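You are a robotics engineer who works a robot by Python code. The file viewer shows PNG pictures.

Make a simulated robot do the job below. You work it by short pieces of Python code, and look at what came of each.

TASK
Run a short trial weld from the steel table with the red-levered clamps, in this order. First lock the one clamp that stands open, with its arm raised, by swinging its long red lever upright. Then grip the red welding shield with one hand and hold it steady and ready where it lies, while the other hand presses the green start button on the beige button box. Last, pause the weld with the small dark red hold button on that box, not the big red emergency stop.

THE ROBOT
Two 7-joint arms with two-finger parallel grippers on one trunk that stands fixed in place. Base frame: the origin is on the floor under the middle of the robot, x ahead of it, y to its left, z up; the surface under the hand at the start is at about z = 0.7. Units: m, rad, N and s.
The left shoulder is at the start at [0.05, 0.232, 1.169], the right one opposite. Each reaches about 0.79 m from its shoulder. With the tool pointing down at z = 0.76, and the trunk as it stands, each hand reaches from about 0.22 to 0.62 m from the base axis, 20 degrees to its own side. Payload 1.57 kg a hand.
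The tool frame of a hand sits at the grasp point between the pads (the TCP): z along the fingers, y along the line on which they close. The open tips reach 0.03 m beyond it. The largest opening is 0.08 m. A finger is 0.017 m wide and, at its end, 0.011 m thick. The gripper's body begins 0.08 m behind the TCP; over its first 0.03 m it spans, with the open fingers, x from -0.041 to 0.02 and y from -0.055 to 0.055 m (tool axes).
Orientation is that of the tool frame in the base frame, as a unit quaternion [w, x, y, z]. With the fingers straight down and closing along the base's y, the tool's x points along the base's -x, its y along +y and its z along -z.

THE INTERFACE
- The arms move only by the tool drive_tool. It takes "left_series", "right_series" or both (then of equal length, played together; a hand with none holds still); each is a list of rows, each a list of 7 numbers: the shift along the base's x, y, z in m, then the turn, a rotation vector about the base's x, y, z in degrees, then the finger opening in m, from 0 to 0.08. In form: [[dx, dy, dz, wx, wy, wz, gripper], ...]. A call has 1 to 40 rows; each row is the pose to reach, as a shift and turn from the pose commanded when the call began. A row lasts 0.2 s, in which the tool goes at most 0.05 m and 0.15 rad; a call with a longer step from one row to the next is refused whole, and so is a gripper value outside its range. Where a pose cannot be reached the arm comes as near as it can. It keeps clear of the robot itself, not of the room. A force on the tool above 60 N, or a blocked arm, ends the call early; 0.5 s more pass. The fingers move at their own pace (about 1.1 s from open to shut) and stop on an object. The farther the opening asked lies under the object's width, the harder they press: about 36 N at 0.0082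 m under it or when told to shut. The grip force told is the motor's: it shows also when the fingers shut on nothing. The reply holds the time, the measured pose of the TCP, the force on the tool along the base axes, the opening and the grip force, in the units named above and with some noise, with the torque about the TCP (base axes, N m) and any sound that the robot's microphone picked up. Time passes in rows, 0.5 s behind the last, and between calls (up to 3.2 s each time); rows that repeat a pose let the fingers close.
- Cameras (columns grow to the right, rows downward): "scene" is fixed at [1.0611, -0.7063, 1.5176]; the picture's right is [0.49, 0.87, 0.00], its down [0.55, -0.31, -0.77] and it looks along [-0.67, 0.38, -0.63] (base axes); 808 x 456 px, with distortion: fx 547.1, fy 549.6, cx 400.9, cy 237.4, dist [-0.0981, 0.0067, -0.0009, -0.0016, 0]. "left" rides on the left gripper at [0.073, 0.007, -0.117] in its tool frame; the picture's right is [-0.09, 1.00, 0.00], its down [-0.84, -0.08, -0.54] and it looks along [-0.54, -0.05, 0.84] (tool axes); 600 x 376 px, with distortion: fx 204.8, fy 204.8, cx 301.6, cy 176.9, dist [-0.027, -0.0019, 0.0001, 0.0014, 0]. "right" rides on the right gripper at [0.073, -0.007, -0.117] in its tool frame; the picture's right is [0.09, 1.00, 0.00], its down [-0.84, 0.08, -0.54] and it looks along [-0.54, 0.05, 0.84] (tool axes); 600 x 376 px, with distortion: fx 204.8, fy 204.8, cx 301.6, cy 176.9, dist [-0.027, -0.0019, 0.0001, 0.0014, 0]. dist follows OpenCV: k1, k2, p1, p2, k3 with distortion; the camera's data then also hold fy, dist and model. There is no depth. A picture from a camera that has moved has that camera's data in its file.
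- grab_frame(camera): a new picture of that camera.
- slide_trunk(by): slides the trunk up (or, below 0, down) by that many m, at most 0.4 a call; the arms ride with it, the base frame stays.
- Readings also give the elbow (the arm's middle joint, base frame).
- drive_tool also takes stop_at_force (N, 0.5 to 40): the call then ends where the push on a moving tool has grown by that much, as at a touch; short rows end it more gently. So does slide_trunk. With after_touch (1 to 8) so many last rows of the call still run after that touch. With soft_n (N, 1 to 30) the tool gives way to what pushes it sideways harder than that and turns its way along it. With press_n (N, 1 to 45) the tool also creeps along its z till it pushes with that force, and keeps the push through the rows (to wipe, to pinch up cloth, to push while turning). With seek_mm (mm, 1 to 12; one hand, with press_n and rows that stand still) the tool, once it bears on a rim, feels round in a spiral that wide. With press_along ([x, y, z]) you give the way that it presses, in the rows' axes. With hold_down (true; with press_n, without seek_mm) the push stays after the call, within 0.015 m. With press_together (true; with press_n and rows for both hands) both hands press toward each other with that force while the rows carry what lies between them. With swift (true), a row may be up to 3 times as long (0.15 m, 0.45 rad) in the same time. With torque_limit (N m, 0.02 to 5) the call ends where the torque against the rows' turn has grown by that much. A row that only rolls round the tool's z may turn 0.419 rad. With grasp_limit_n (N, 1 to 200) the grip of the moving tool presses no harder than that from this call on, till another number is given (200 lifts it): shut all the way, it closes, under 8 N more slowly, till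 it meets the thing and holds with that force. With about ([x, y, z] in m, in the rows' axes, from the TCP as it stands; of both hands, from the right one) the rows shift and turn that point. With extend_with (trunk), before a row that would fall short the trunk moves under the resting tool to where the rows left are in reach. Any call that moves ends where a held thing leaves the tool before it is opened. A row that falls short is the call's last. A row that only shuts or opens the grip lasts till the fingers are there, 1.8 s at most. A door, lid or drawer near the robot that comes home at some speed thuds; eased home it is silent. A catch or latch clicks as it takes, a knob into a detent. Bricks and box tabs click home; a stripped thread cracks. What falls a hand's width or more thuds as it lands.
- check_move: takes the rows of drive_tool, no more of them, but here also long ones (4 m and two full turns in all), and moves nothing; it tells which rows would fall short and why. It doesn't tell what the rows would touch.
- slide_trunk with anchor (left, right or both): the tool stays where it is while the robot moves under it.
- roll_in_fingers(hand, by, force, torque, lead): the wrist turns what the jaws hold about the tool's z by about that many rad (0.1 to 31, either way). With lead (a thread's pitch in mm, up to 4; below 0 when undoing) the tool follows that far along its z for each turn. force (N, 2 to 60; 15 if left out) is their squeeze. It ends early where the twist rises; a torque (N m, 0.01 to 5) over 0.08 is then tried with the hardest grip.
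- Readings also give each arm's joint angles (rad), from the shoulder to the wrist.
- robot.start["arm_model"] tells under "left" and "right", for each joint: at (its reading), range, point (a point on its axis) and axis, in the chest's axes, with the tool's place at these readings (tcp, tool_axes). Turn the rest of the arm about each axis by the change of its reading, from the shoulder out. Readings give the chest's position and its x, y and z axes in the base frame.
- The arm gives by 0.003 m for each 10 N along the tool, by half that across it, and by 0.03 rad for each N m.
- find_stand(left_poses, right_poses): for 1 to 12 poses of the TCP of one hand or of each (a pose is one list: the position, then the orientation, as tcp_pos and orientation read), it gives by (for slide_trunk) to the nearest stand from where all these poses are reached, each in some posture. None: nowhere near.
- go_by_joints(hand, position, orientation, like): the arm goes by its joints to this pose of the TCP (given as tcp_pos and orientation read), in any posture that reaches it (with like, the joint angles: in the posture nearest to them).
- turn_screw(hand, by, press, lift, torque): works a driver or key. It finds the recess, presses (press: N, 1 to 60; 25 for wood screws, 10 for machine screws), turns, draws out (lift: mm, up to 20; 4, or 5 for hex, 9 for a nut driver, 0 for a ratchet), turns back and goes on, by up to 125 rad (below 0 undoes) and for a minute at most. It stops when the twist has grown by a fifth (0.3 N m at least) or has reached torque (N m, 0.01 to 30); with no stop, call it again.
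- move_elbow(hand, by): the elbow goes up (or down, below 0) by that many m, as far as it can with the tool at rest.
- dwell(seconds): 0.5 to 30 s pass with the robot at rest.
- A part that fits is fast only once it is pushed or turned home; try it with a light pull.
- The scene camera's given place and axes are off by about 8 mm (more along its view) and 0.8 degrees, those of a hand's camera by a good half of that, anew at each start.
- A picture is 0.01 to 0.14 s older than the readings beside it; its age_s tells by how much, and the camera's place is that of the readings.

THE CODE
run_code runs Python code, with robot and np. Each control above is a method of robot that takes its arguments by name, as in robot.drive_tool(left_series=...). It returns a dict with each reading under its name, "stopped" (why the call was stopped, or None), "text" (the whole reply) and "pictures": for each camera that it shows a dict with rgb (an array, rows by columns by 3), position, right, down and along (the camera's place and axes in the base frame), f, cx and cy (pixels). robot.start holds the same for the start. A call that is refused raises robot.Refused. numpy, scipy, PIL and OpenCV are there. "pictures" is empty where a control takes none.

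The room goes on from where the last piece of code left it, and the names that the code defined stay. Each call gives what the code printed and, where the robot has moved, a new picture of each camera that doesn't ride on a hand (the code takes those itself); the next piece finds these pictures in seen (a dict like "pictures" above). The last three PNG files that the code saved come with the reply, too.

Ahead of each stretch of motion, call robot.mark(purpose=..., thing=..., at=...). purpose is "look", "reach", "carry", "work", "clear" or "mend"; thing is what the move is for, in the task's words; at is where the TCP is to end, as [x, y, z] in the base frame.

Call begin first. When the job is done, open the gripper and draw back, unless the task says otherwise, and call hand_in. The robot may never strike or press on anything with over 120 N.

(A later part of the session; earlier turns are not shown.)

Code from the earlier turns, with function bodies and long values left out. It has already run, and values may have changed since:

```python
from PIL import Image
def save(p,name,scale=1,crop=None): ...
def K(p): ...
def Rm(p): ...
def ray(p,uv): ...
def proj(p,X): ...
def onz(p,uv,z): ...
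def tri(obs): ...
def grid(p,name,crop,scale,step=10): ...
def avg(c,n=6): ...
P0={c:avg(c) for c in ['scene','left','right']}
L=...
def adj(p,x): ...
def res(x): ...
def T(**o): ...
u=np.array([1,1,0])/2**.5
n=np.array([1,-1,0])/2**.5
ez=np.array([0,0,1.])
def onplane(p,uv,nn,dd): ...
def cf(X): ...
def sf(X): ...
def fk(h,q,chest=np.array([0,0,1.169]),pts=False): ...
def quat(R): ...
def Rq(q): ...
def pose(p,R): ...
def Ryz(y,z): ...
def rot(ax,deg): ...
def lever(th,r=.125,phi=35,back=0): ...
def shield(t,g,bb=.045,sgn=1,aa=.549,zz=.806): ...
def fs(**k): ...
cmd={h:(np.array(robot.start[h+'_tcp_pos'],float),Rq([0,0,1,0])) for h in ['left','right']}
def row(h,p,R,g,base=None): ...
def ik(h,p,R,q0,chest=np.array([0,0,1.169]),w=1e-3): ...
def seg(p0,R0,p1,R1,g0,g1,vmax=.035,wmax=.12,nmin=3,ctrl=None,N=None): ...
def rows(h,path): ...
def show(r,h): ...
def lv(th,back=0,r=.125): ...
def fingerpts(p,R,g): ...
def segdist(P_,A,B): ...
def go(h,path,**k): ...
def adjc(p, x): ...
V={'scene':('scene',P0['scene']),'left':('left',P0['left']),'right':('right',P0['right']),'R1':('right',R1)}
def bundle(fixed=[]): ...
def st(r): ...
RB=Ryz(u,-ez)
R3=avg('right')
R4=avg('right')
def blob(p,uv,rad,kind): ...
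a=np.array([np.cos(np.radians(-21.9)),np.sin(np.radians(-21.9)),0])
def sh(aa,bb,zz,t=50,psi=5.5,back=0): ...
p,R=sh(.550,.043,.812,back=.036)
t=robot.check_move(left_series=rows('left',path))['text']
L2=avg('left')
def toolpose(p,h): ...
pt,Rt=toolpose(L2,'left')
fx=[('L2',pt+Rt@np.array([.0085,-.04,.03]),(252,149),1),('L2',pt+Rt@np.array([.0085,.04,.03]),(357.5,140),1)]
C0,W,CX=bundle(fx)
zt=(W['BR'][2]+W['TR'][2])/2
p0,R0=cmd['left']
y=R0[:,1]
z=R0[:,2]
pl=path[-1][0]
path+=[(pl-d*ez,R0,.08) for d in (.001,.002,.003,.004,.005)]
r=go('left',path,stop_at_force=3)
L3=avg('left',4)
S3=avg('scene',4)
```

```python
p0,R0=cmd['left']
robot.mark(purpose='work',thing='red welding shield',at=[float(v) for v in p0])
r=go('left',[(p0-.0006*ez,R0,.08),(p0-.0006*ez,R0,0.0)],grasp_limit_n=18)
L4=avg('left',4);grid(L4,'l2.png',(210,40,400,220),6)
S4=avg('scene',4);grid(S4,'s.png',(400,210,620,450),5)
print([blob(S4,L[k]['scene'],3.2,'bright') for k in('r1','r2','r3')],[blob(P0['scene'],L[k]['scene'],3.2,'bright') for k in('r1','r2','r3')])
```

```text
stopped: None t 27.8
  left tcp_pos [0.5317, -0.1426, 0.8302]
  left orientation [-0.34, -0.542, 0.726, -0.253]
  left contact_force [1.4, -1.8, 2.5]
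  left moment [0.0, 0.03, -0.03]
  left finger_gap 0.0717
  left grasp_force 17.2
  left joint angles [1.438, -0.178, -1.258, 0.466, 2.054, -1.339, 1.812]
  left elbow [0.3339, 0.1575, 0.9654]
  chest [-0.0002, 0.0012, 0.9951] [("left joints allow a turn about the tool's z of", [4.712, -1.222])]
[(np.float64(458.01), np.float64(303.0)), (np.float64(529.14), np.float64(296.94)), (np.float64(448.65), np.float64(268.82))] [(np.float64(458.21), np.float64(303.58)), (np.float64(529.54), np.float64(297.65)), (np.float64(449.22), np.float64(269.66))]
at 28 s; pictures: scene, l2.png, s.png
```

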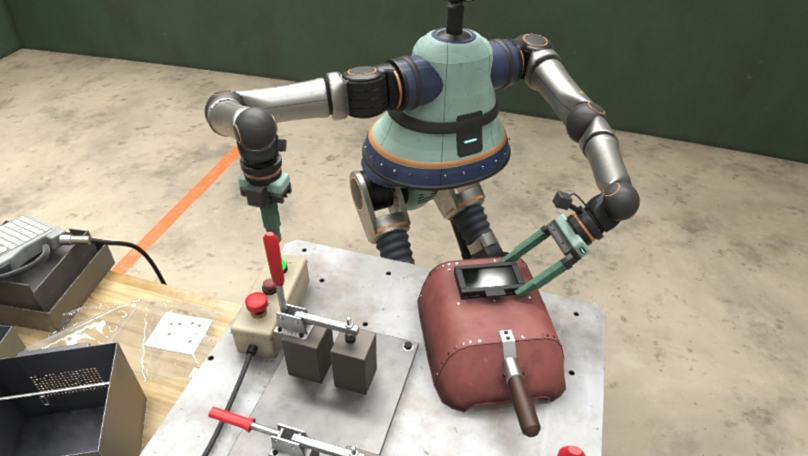

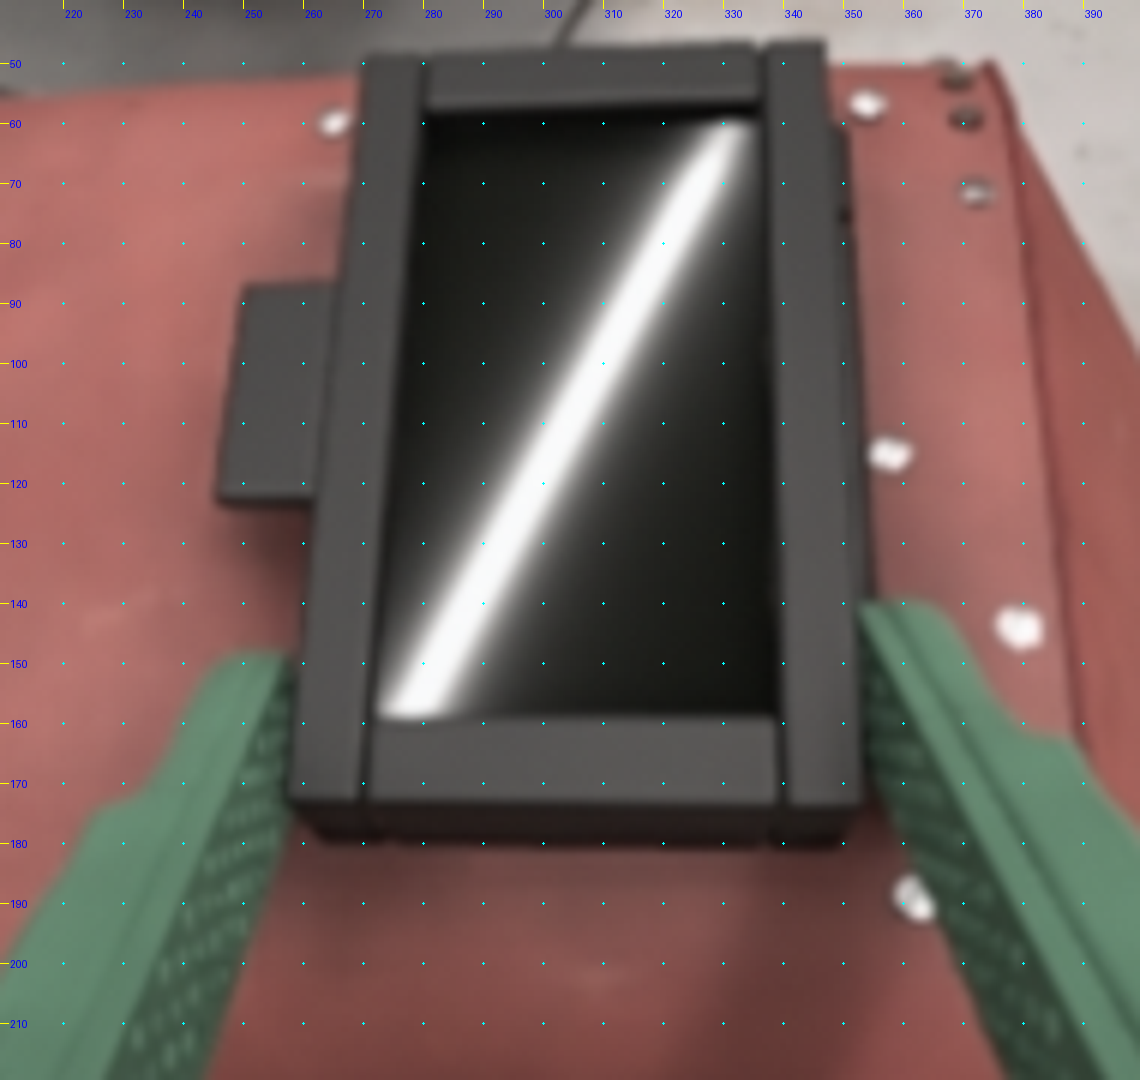

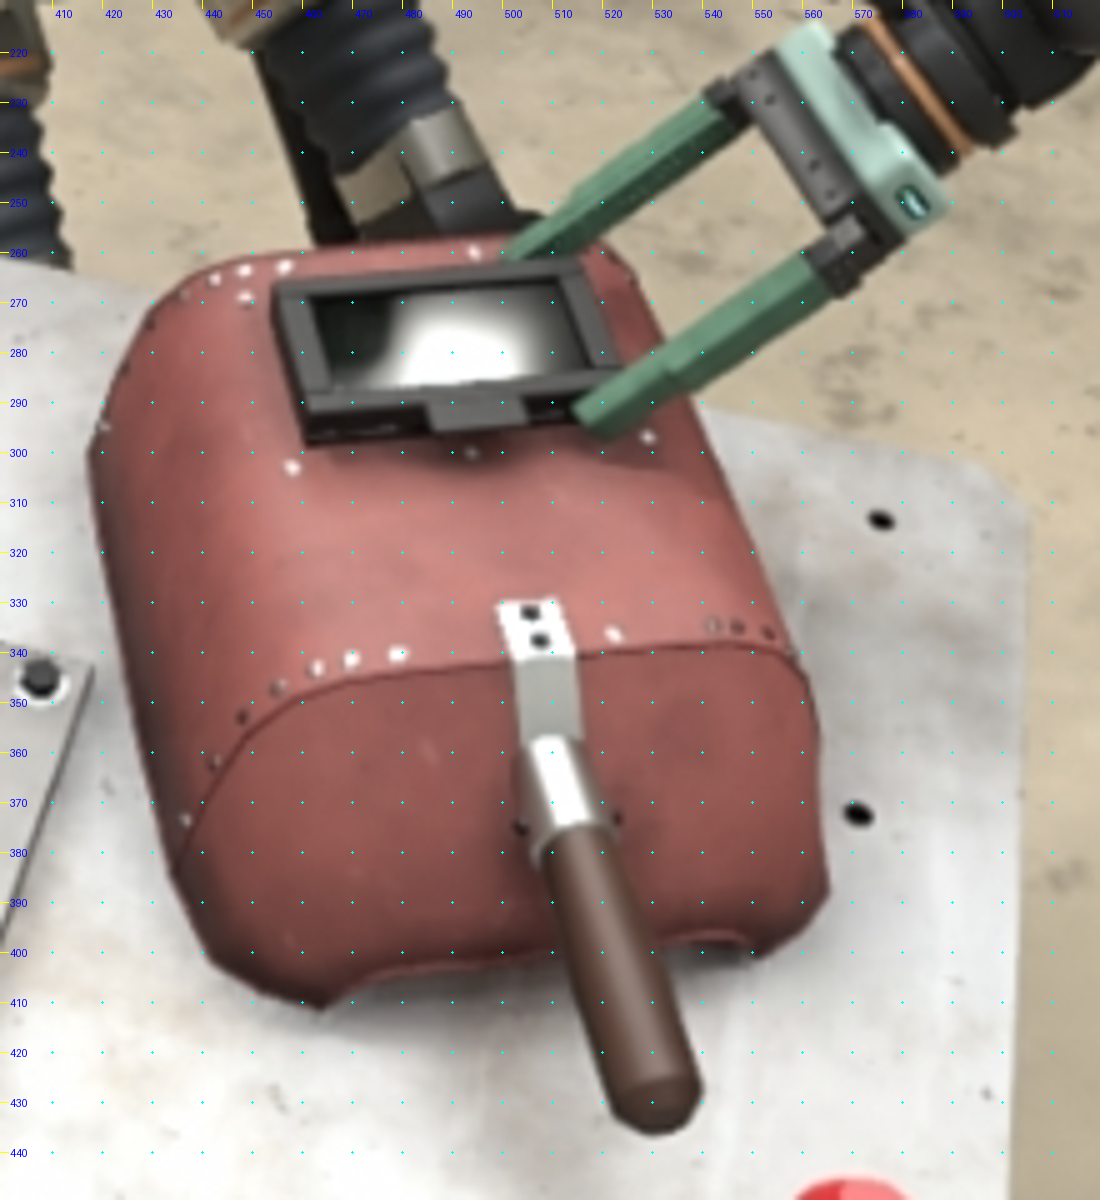

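```python
green=W['green'].copy();hold=W['hold'].copy()
R5=avg('right',6);pt,Rt=toolpose(R5,'right');print('right tcp',pt.round(4),'green',green.round(4))
cmd['right']=(pt.copy(),RB)
zc=green[2]+.031
robot.mark(purpose='work',thing='green start button',at=[float(green[0]),float(green[1]),float(zc-.004)])
zs=[zc+d for d in (.05,.035,.02,.01,.005,.003,.0015,0,-.001,-.002,-.003,-.004,-.005,-.006,-.007,-.008,-.009,-.010,-.011,-.012,-.013,-.014)]
r=go('right',[(np.array([green[0],green[1],z_]),RB,0.0) for z_ in zs],stop_at_force=14)
show(r,'left')
save(robot.grab_frame(camera='right')['pictures']['right'],'r.png',2)
S5=avg('scene',3);grid(S5,'s.png',(230,215,330,325),9)
```

```text
right tcp [ 0.2626 -0.5229  0.8771] green [ 0.2635 -0.5251  0.7847]
stopped: stopped in row 12 (right hand): the force on the tool changed by as much as was asked; the commanded pose now lies on the row's line, as far along as the tool got t 32.0
  right tcp_pos [0.2635, -0.5265, 0.8187]
  right orientation [0.0, 0.377, 0.926, 0.0]
  right contact_force [0.0, -1.4, 4.3]
  right moment [0.01, -0.04, -0.02]
  right finger_gap 0.0
  right grasp_force 13.8
  right joint angles [1.616, 1.874, -1.491, 1.915, 1.6, -1.691, 0.815]
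  right elbow [-0.0166, -0.518, 0.9907]
  chest [-0.0004, 0.0016, 0.995] [("right joints allow a turn about the tool's z of", [2.094, -3.84]), ('heard', 'click'), ('stopped in row 12 (right hand)', "the force on the tool changed by as much as was asked; the commanded pose now lies on the row's line, as far along as the tool got")]
stopped: stopped in row 12 (right hand): the force on the tool changed by as much as was asked; the commanded pose now lies on the row's line, as far along as the tool got t 32.0
  left tcp_pos [0.5313, -0.1421, 0.8301]
  left orientation [-0.34, -0.542, 0.725, -0.254]
  left contact_force [-0.3, 0.0, 2.4]
  left moment [-0.02, -0.02, 0.09]
  left finger_gap 0.0717
  left grasp_force 16.3
  left joint angles [1.436, -0.175, -1.258, 0.473, 2.054, -1.337, 1.815]
  left elbow [0.3343, 0.1609, 0.9621]
  chest [-0.0004, 0.0016, 0.995] [("right joints allow a turn about the tool's z of", [2.094, -3.84]), ('heard', 'click'), ('stopped in row 12 (right hand)', "the force on the tool changed by as much as was asked; the commanded pose now lies on the row's line, as far along as the tool got")]
at 32 s; pictures: scene, r.png, s.png
```

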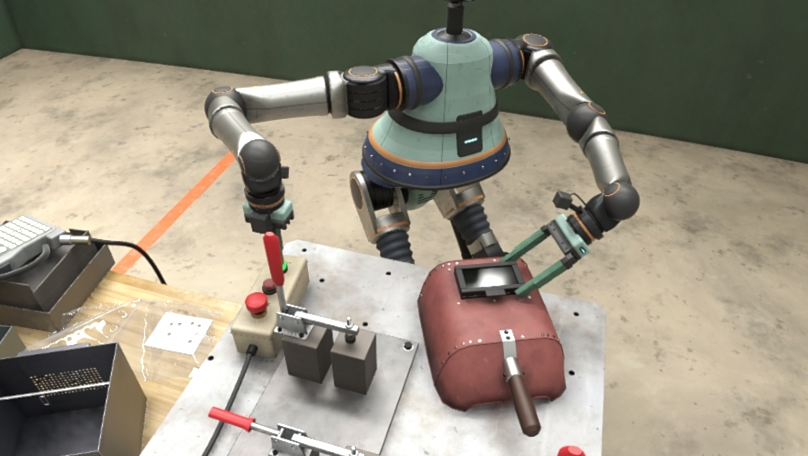

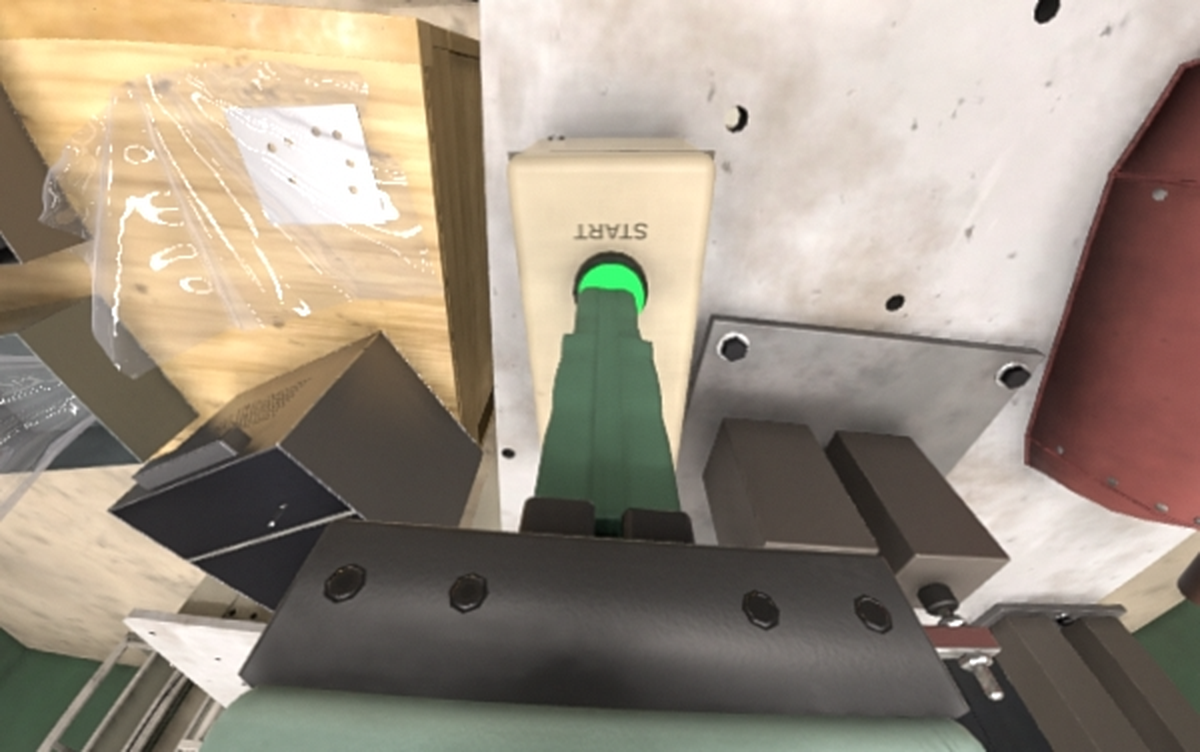

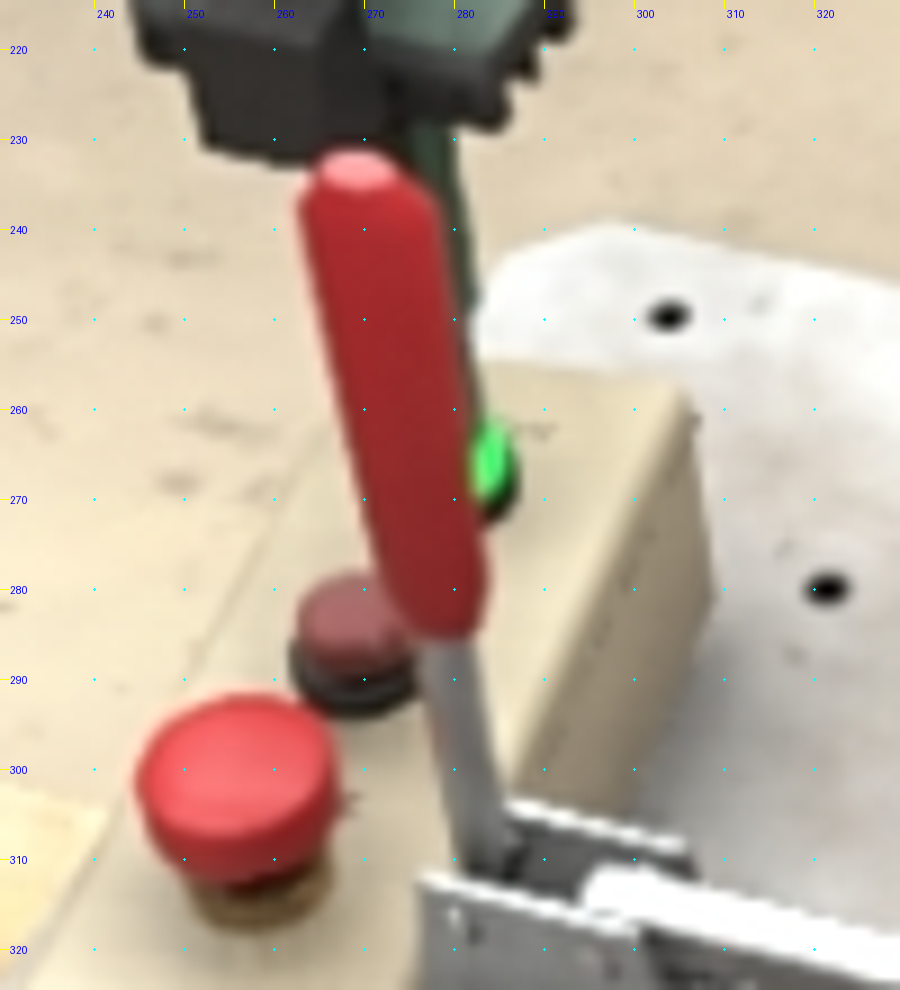

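```python
R6=avg('right',8);pt,Rt=toolpose(R6,'right');c6=adjc(R6,CX[2])
print('tcp',pt.round(4),cf(pt),'green',cf(green),'hold',cf(hold))
print('tip near edge',proj(c6,[pt+Rt@np.array([.0085,s,.03]) for s in(-.011,0,.011)]))
ang=np.radians([0,90,180,270])
print('green rim',proj(c6,[green-.003*ez+.013*(np.cos(t)*u+np.sin(t)*n) for t in ang]))
print('green rim R4',proj(C0['R4'],[green+.013*(np.cos(t)*u+np.sin(t)*n) for t in ang]))
grid(R6,'r.png',(270,105,340,175),12,5);grid(R4,'r4.png',(270,95,340,165),12,5);grid(R3,'r3.png',(270,70,340,150),12,5)
```

```text
tcp [ 0.2641 -0.5257  0.8191] [-0.185   0.5585  0.8191] green [-0.185   0.5576  0.7847] hold [-0.1794  0.6116  0.7875]
tip near edge [[291.62226474 140.77520671]
 [305.9916828  142.0592313 ]
 [320.28084842 143.34546405]]
green rim [[320.6459603  148.57289154]
 [303.07452987 160.89731949]
 [288.90862997 145.36787237]
 [306.75524796 131.82572164]]
green rim R4 [[315.25806099 127.77297795]
 [301.57170852 138.11425652]
 [290.44828286 125.19030392]
 [304.29582275 114.07288596]]
at 32 s; pictures: r.png, r4.png, r3.png
```

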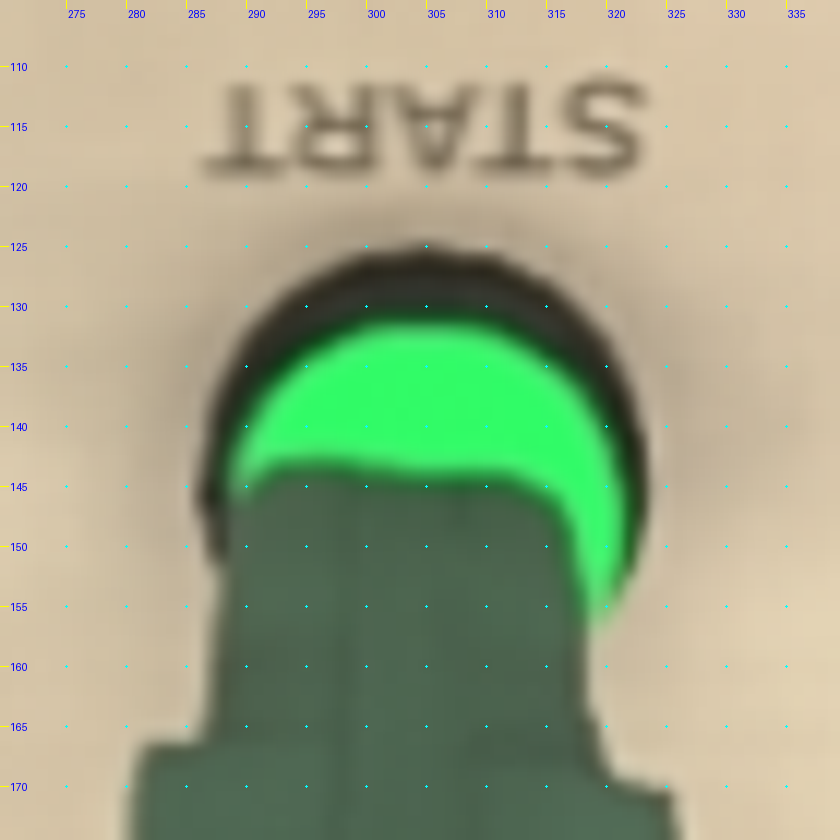

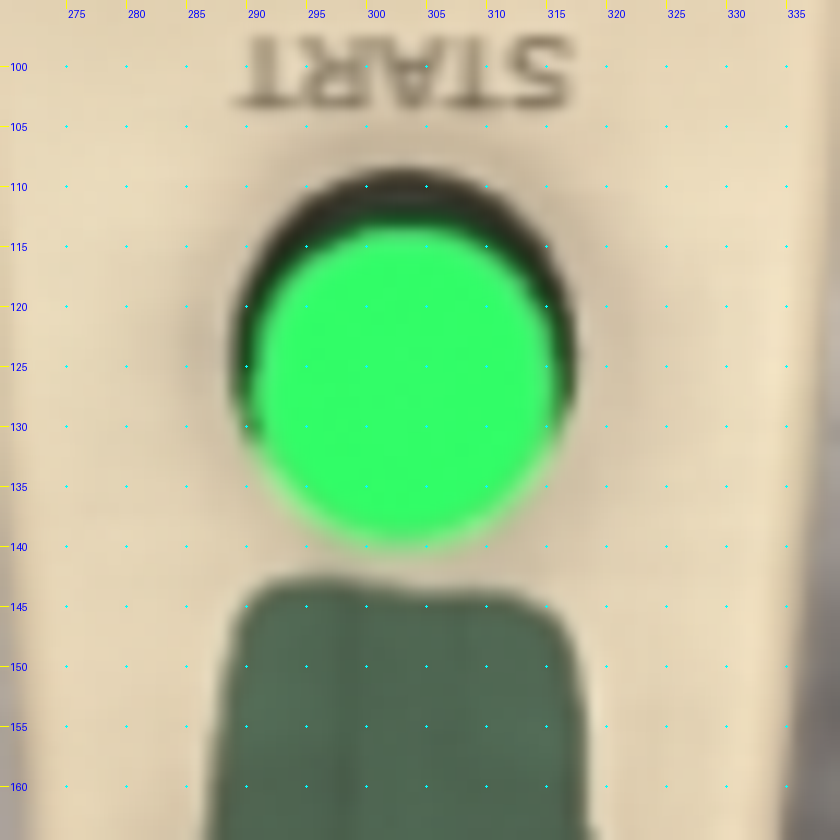

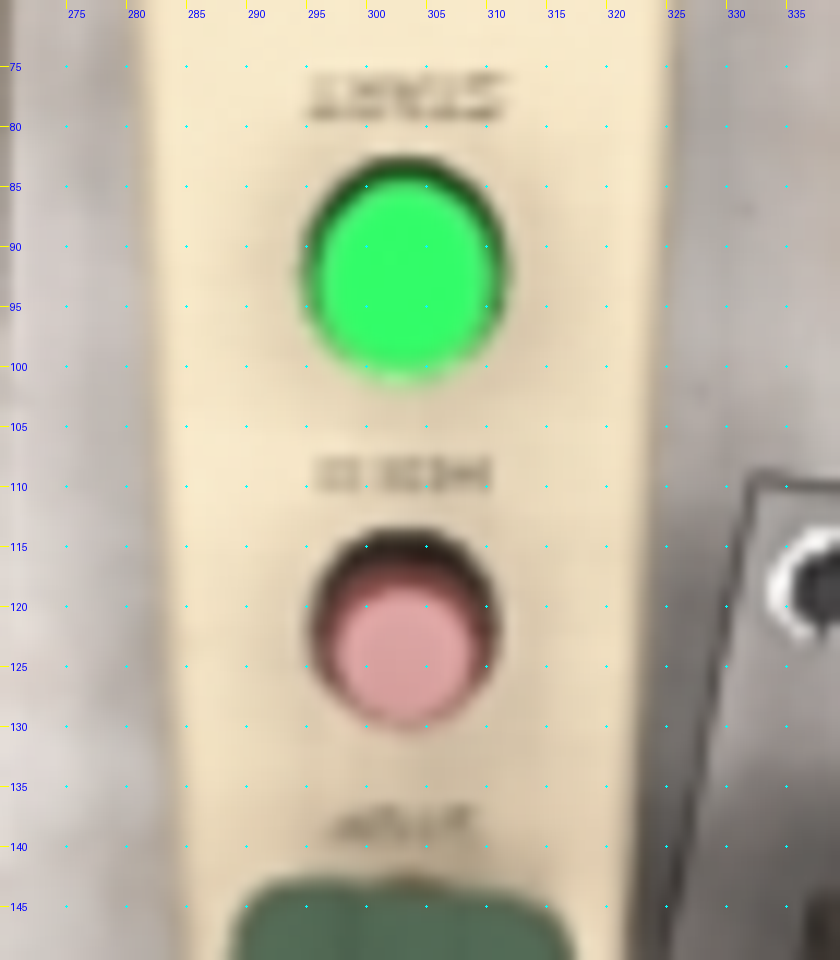

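```python
S5=avg('scene',8)
ims=[np.asarray(Image.fromarray(p['rgb'].astype(np.uint8)).crop((272,252,296,280)).resize((480,560),Image.BICUBIC)) for p in (S4,S5)]
Image.fromarray(np.hstack(ims)).save('s.png')
for p in (S4,S5): print((p['rgb'][257:276,283:286,1].mean(1)).round())
```

```text
[226. 231. 240. 243. 235. 242. 242. 241. 238. 232. 214. 169. 110.  64.
  44.  54. 107. 150. 154.]
[194. 188. 183. 182. 179. 188. 208. 226. 237. 240. 232. 206. 152.  86.
  47.  54. 108. 150. 155.]
at 32 s; pictures: s.png
```

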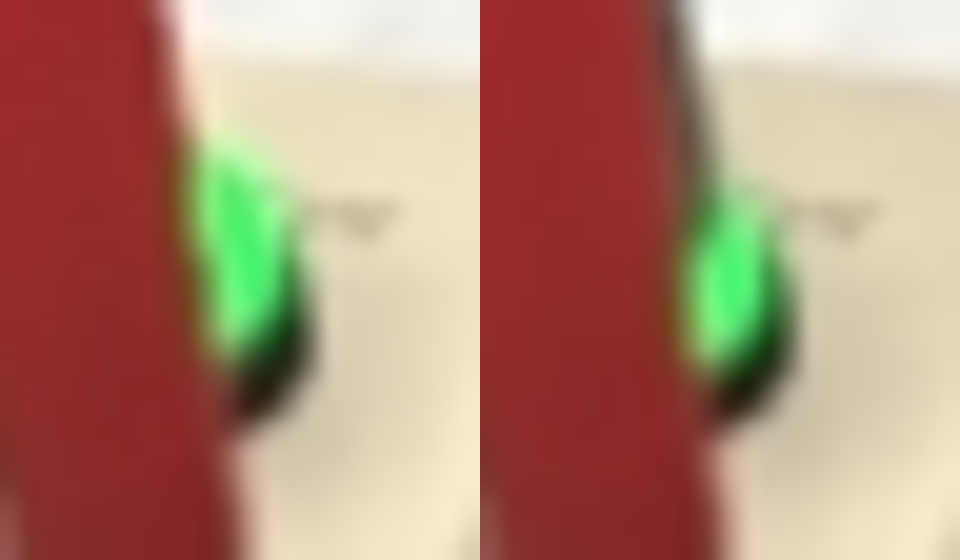

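```python
p0=np.array([green[0],green[1],.8178]);cmd['right']=(p0,RB)
hx=hold+.0015*u-.002*n
ph=np.array([hx[0],hx[1],.834])
robot.mark(purpose='reach',thing='small dark red hold button',at=[float(v) for v in ph])
path=[(np.r_[(p0+(ph-p0)*s)[:2],z_],RB,0.0) for s,z_ in [(0,.824),(.02,.834),(.18,.843),(.5,.847),(.82,.844),(.97,.839),(1,.834)]]
r=go('right',path)
R7=avg('right',2);save(R7,'r7.png',2)
assert r['stopped'] is None and np.linalg.norm(np.array(r['right_tcp_pos'])-ph)<.003 and abs(r['right_contact_force'][2])<2.5
robot.mark(purpose='work',thing='small dark red hold button',at=[float(ph[0]),float(ph[1]),.819])
zs=[.830,.827,.825]+list(np.arange(.8238,.805,-.0012))
r=go('right',[(np.array([ph[0],ph[1],z_]),RB,0.0) for z_ in zs],stop_at_force=14)
show(r,'left')
save(robot.grab_frame(camera='right')['pictures']['right'],'r.png',2)
S6=avg('scene',4);grid(S6,'s.png',(230,215,330,325),9)
```

```text
stopped: None t 33.7
  right tcp_pos [0.3054, -0.5571, 0.8318]
  right orientation [-0.002, 0.377, 0.926, 0.001]
  right contact_force [-0.3, 0.1, -0.3]
  right moment [-0.01, -0.02, -0.01]
  right finger_gap 0.0
  right grasp_force 13.4
  right joint angles [1.59, 1.717, -1.433, 1.67, 1.587, -1.731, 0.728]
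  right elbow [0.0264, -0.5274, 0.999]
  chest [-0.0003, 0.0013, 0.9951] [("right joints allow a turn about the tool's z of", [2.269, -3.665])]
stopped: stopped in row 15 (right hand): the force on the tool changed by as much as was asked; the commanded pose now lies on the row's line, as far along as the tool got t 37.2
  right tcp_pos [0.3077, -0.5576, 0.8187]
  right orientation [0.002, 0.376, 0.926, 0.001]
  right contact_force [1.7, 0.7, 2.8]
  right moment [0.06, -0.02, -0.04]
  right finger_gap 0.0
  right grasp_force 13.7
  right joint angles [1.56, 1.726, -1.452, 1.681, 1.587, -1.674, 0.728]
  right elbow [0.0251, -0.5283, 0.9987]
  chest [-0.0004, 0.0016, 0.995] [("right joints allow a turn about the tool's z of", [2.269, -3.665]), ('heard', 'click'), ('stopped in row 15 (right hand)', "the force on the tool changed by as much as was asked; the commanded pose now lies on the row's line, as far along as the tool got")]
stopped: stopped in row 15 (right hand): the force on the tool changed by as much as was asked; the commanded pose now lies on the row's line, as far along as the tool got t 37.2
  left tcp_pos [0.5313, -0.142, 0.8301]
  left orientation [-0.34, -0.542, 0.725, -0.254]
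  left contact_force [0.0, 0.8, 2.2]
  left moment [-0.07, 0.04, 0.02]
  left finger_gap 0.0717
  left grasp_force 16.3
  left joint angles [1.438, -0.176, -1.258, 0.471, 2.054, -1.339, 1.813]
  left elbow [0.3343, 0.1609, 0.9621]
  chest [-0.0004, 0.0016, 0.995] [("right joints allow a turn about the tool's z of", [2.269, -3.665]), ('heard', 'click'), ('stopped in row 15 (right hand)', "the force on the tool changed by as much as was asked; the commanded pose now lies on the row's line, as far along as the tool got")]
at 37 s; pictures: scene, r7.png, r.png, s.png
```

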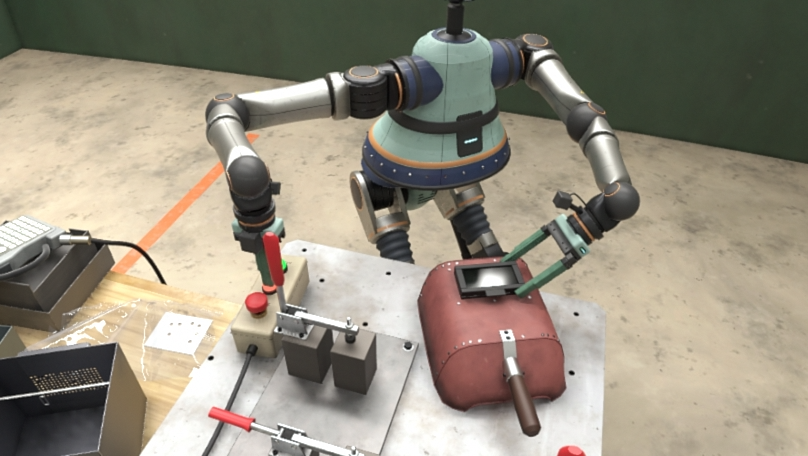

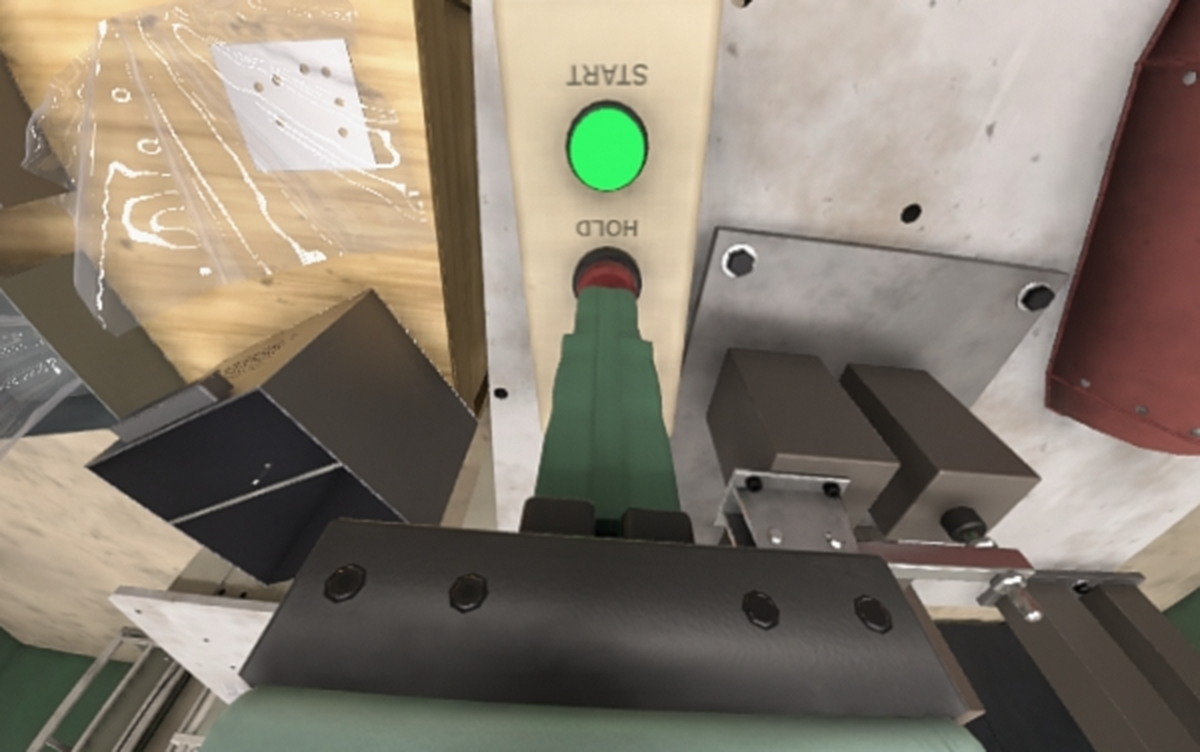

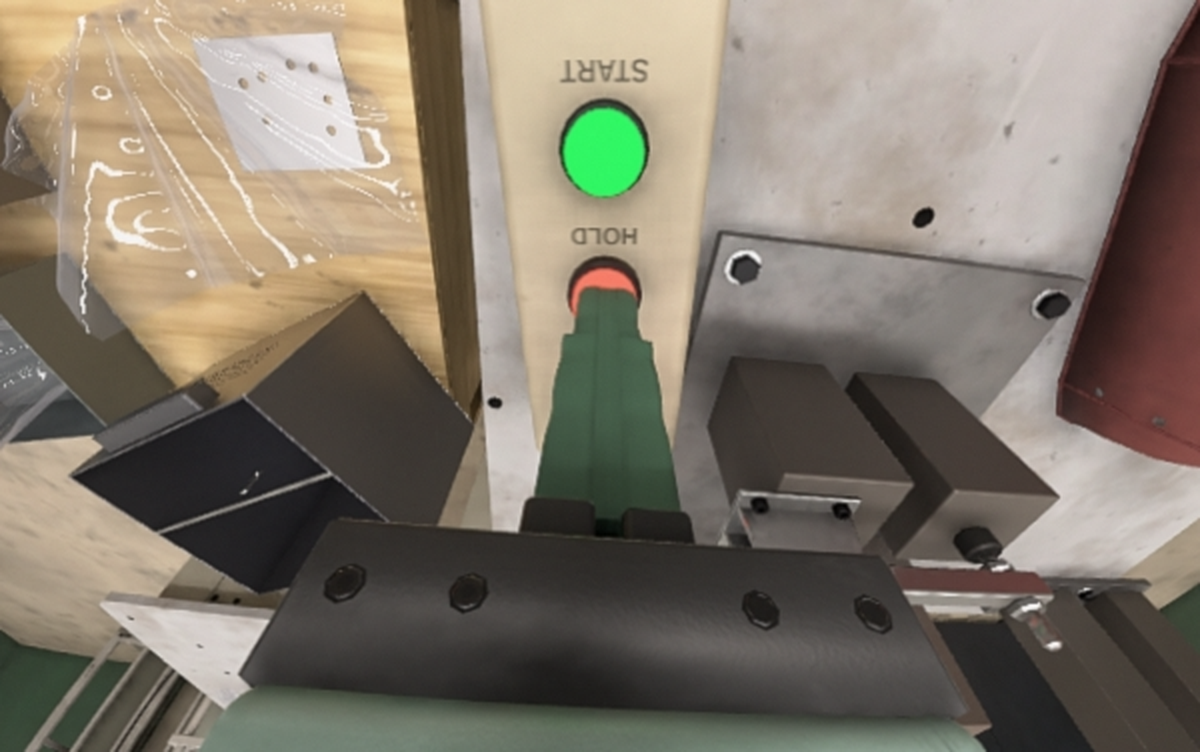

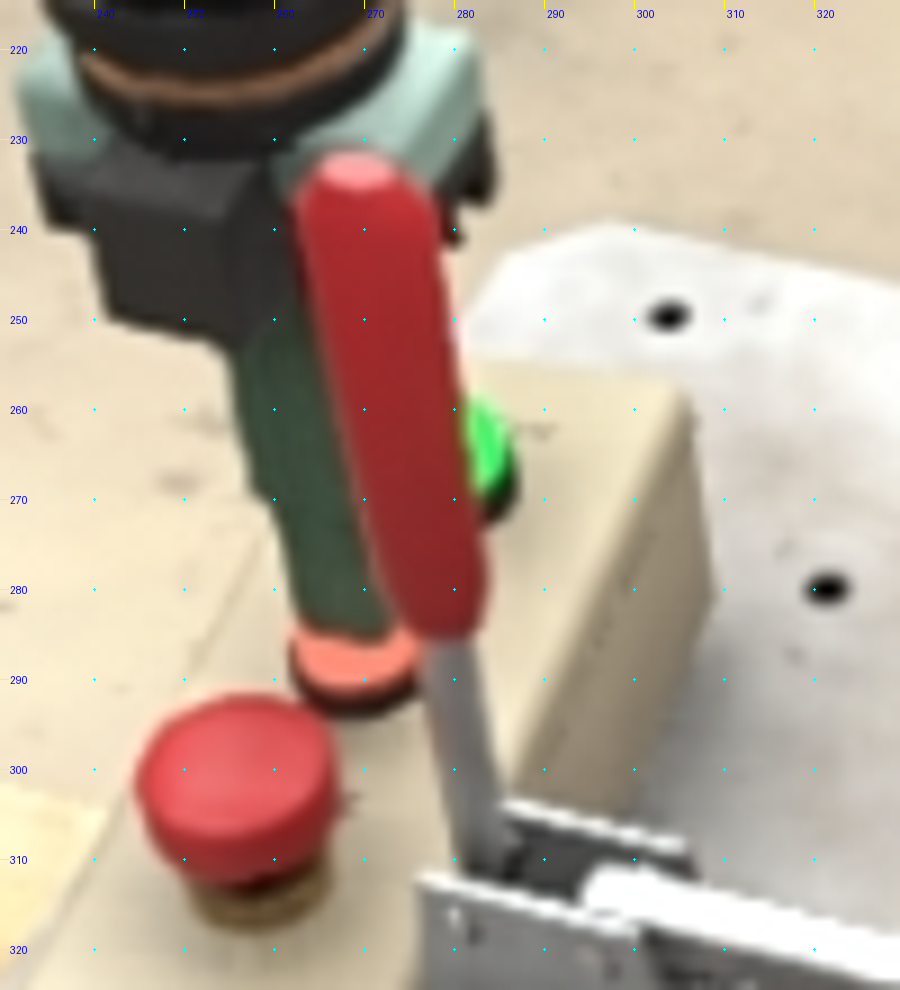

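```python
pl,Rl=cmd['left'];pr,Rr=cmd['right']
ple=pl-.07*Rl[:,2]+.07*ez-.06*a
pre=pr+.15*ez-.06*n
N=10
A_=[(pl,Rl,.08)]+seg(pl,Rl,ple,Rl,.08,.08,ctrl=pl-.07*Rl[:,2]+.02*ez,N=N)
B_=[(pr,Rr,0.0)]+[(w[0],w[1],float(np.clip((i-2)/6*.08,0,.08))) for i,w in enumerate(seg(pr,Rr,pre,Rr,0,0,ctrl=pr+.10*ez,N=N))]
print([(Rl.T@(w[0]-pl)).round(4).tolist() for w in A_[:5]])
t=robot.check_move(left_series=rows('left',A_),right_series=rows('right',B_))['text'];print(t);assert 'every row' in t
robot.mark(purpose='clear',thing='red welding shield and hold button',at=[float(v) for v in ple])
r=robot.drive_tool(left_series=rows('left',A_),right_series=rows('right',B_))
show(r,'left');show(r,'right')
S7=avg('scene',4);save(S7,'s.png',3,(160,200,640,456))
print([blob(S7,L[k]['scene'],3.2,'bright') for k in('r1','r2','r3')])
save(robot.grab_frame(camera='right')['pictures']['right'],'r.png',2)
save(robot.grab_frame(camera='left')['pictures']['left'],'l.png',2)
```

```text
[[0.0, 0.0, 0.0], [0.0016, 0.0001, -0.0081], [0.0044, 0.0011, -0.0212], [0.0085, 0.0035, -0.0373], [0.0138, 0.008, -0.0545]]
every row is in reach
stopped: None t 40.3
  left tcp_pos [0.4926, -0.0701, 0.9444]
  left orientation [-0.34, -0.543, 0.725, -0.254]
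  left contact_force [-0.5, -0.3, -0.1]
  left moment [-0.01, 0.01, -0.02]
  left finger_gap 0.0801
  left grasp_force 0.0
  left joint angles [1.548, 0.208, -1.201, 1.082, 2.101, -1.381, 2.173]
  left elbow [0.3418, 0.2764, 0.9957]
  chest [-0.0009, -0.0006, 0.995] [("left joints allow a turn about the tool's z of", [5.236, -0.873]), ("right joints allow a turn about the tool's z of", [2.618, -3.84])]
stopped: None t 40.3
  right tcp_pos [0.2644, -0.5151, 0.9663]
  right orientation [-0.002, 0.378, 0.926, 0.001]
  right contact_force [1.2, 0.9, -1.3]
  right moment [0.01, 0.01, 0.02]
  right finger_gap 0.0799
  right grasp_force 0.0
  right joint angles [0.88, 1.845, -0.421, 1.759, 1.857, -1.997, 0.853]
  right elbow [0.0055, -0.5182, 1.0538]
  chest [-0.0009, -0.0006, 0.995] [("left joints allow a turn about the tool's z of", [5.236, -0.873]), ("right joints allow a turn about the tool's z of", [2.618, -3.84])]
[(np.float64(458.15), np.float64(302.71)), (np.float64(529.15), np.float64(296.68)), (np.float64(448.91), np.float64(268.83))]
at 40 s; pictures: scene, s.png, r.png, l.png
```

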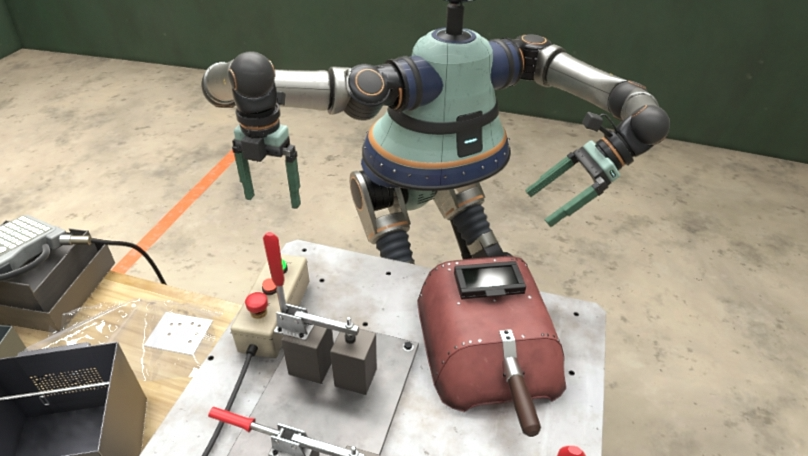

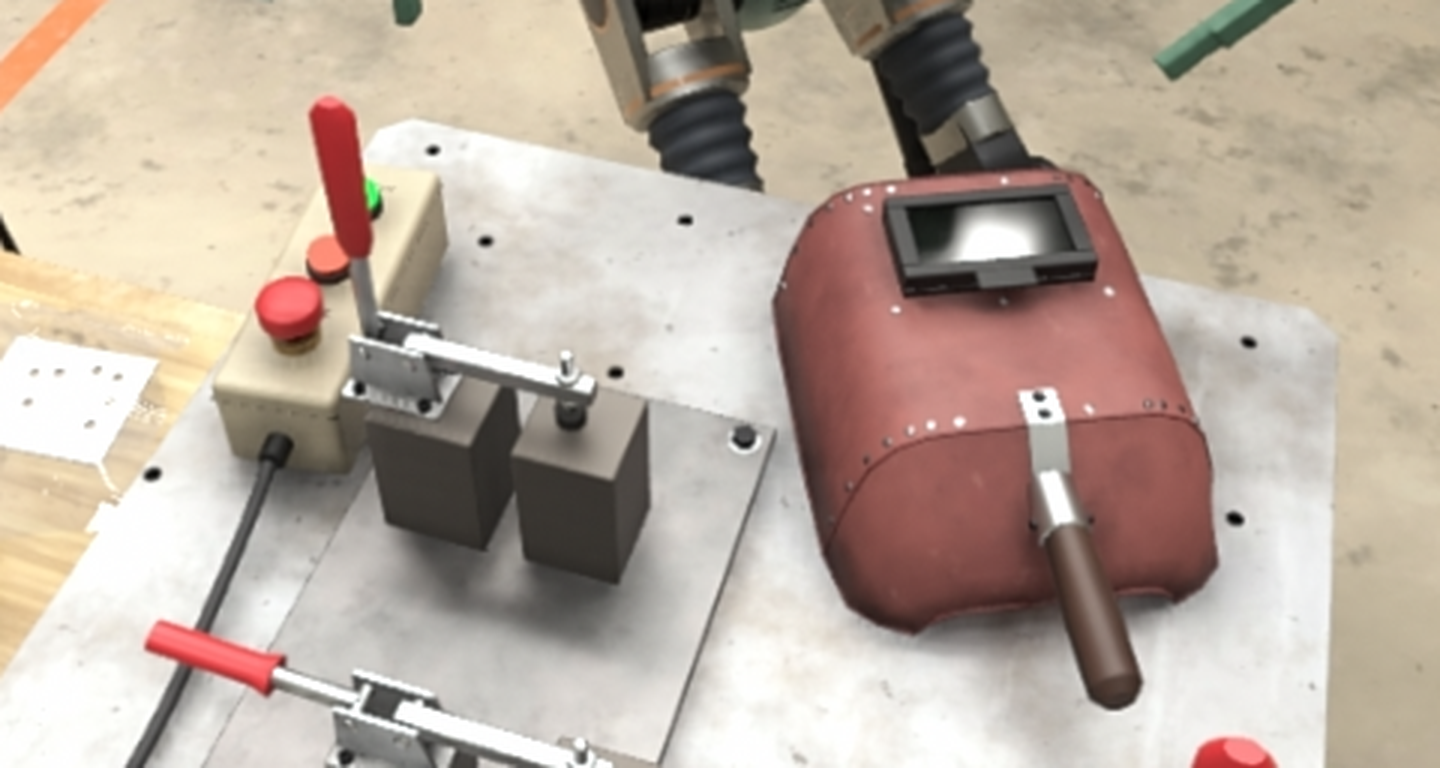

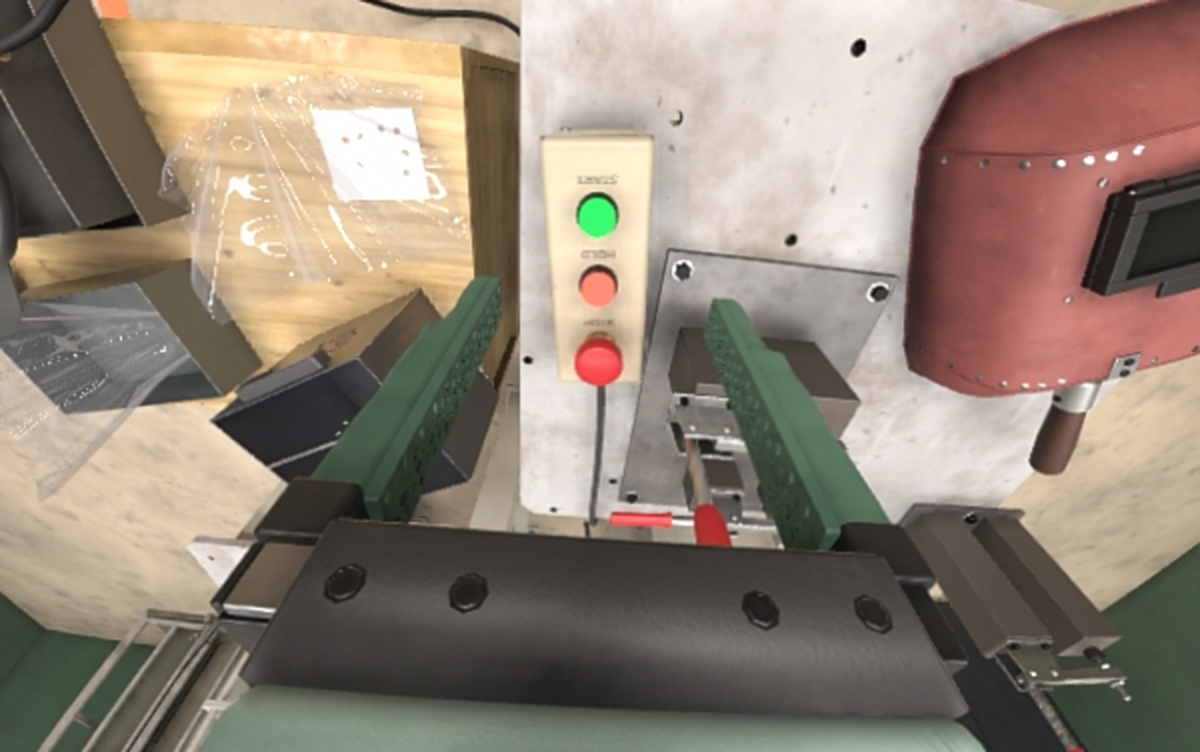

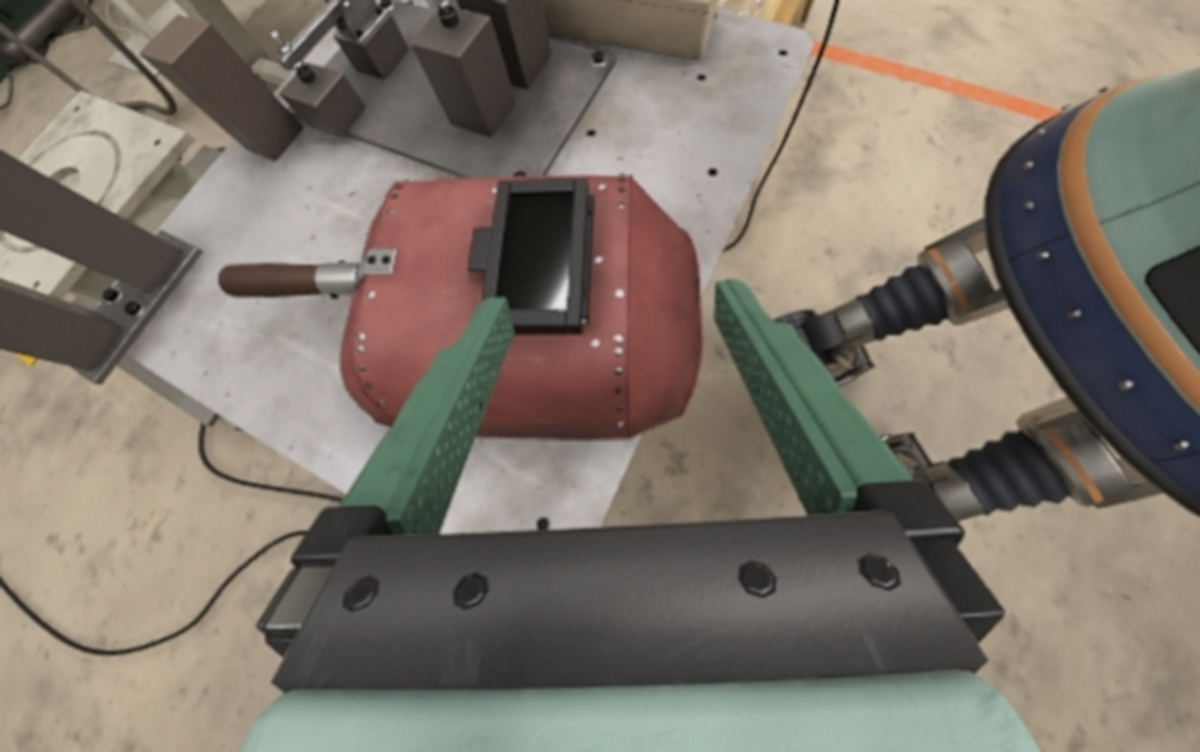

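Request:
hand_in()

```text
Handed in.
```

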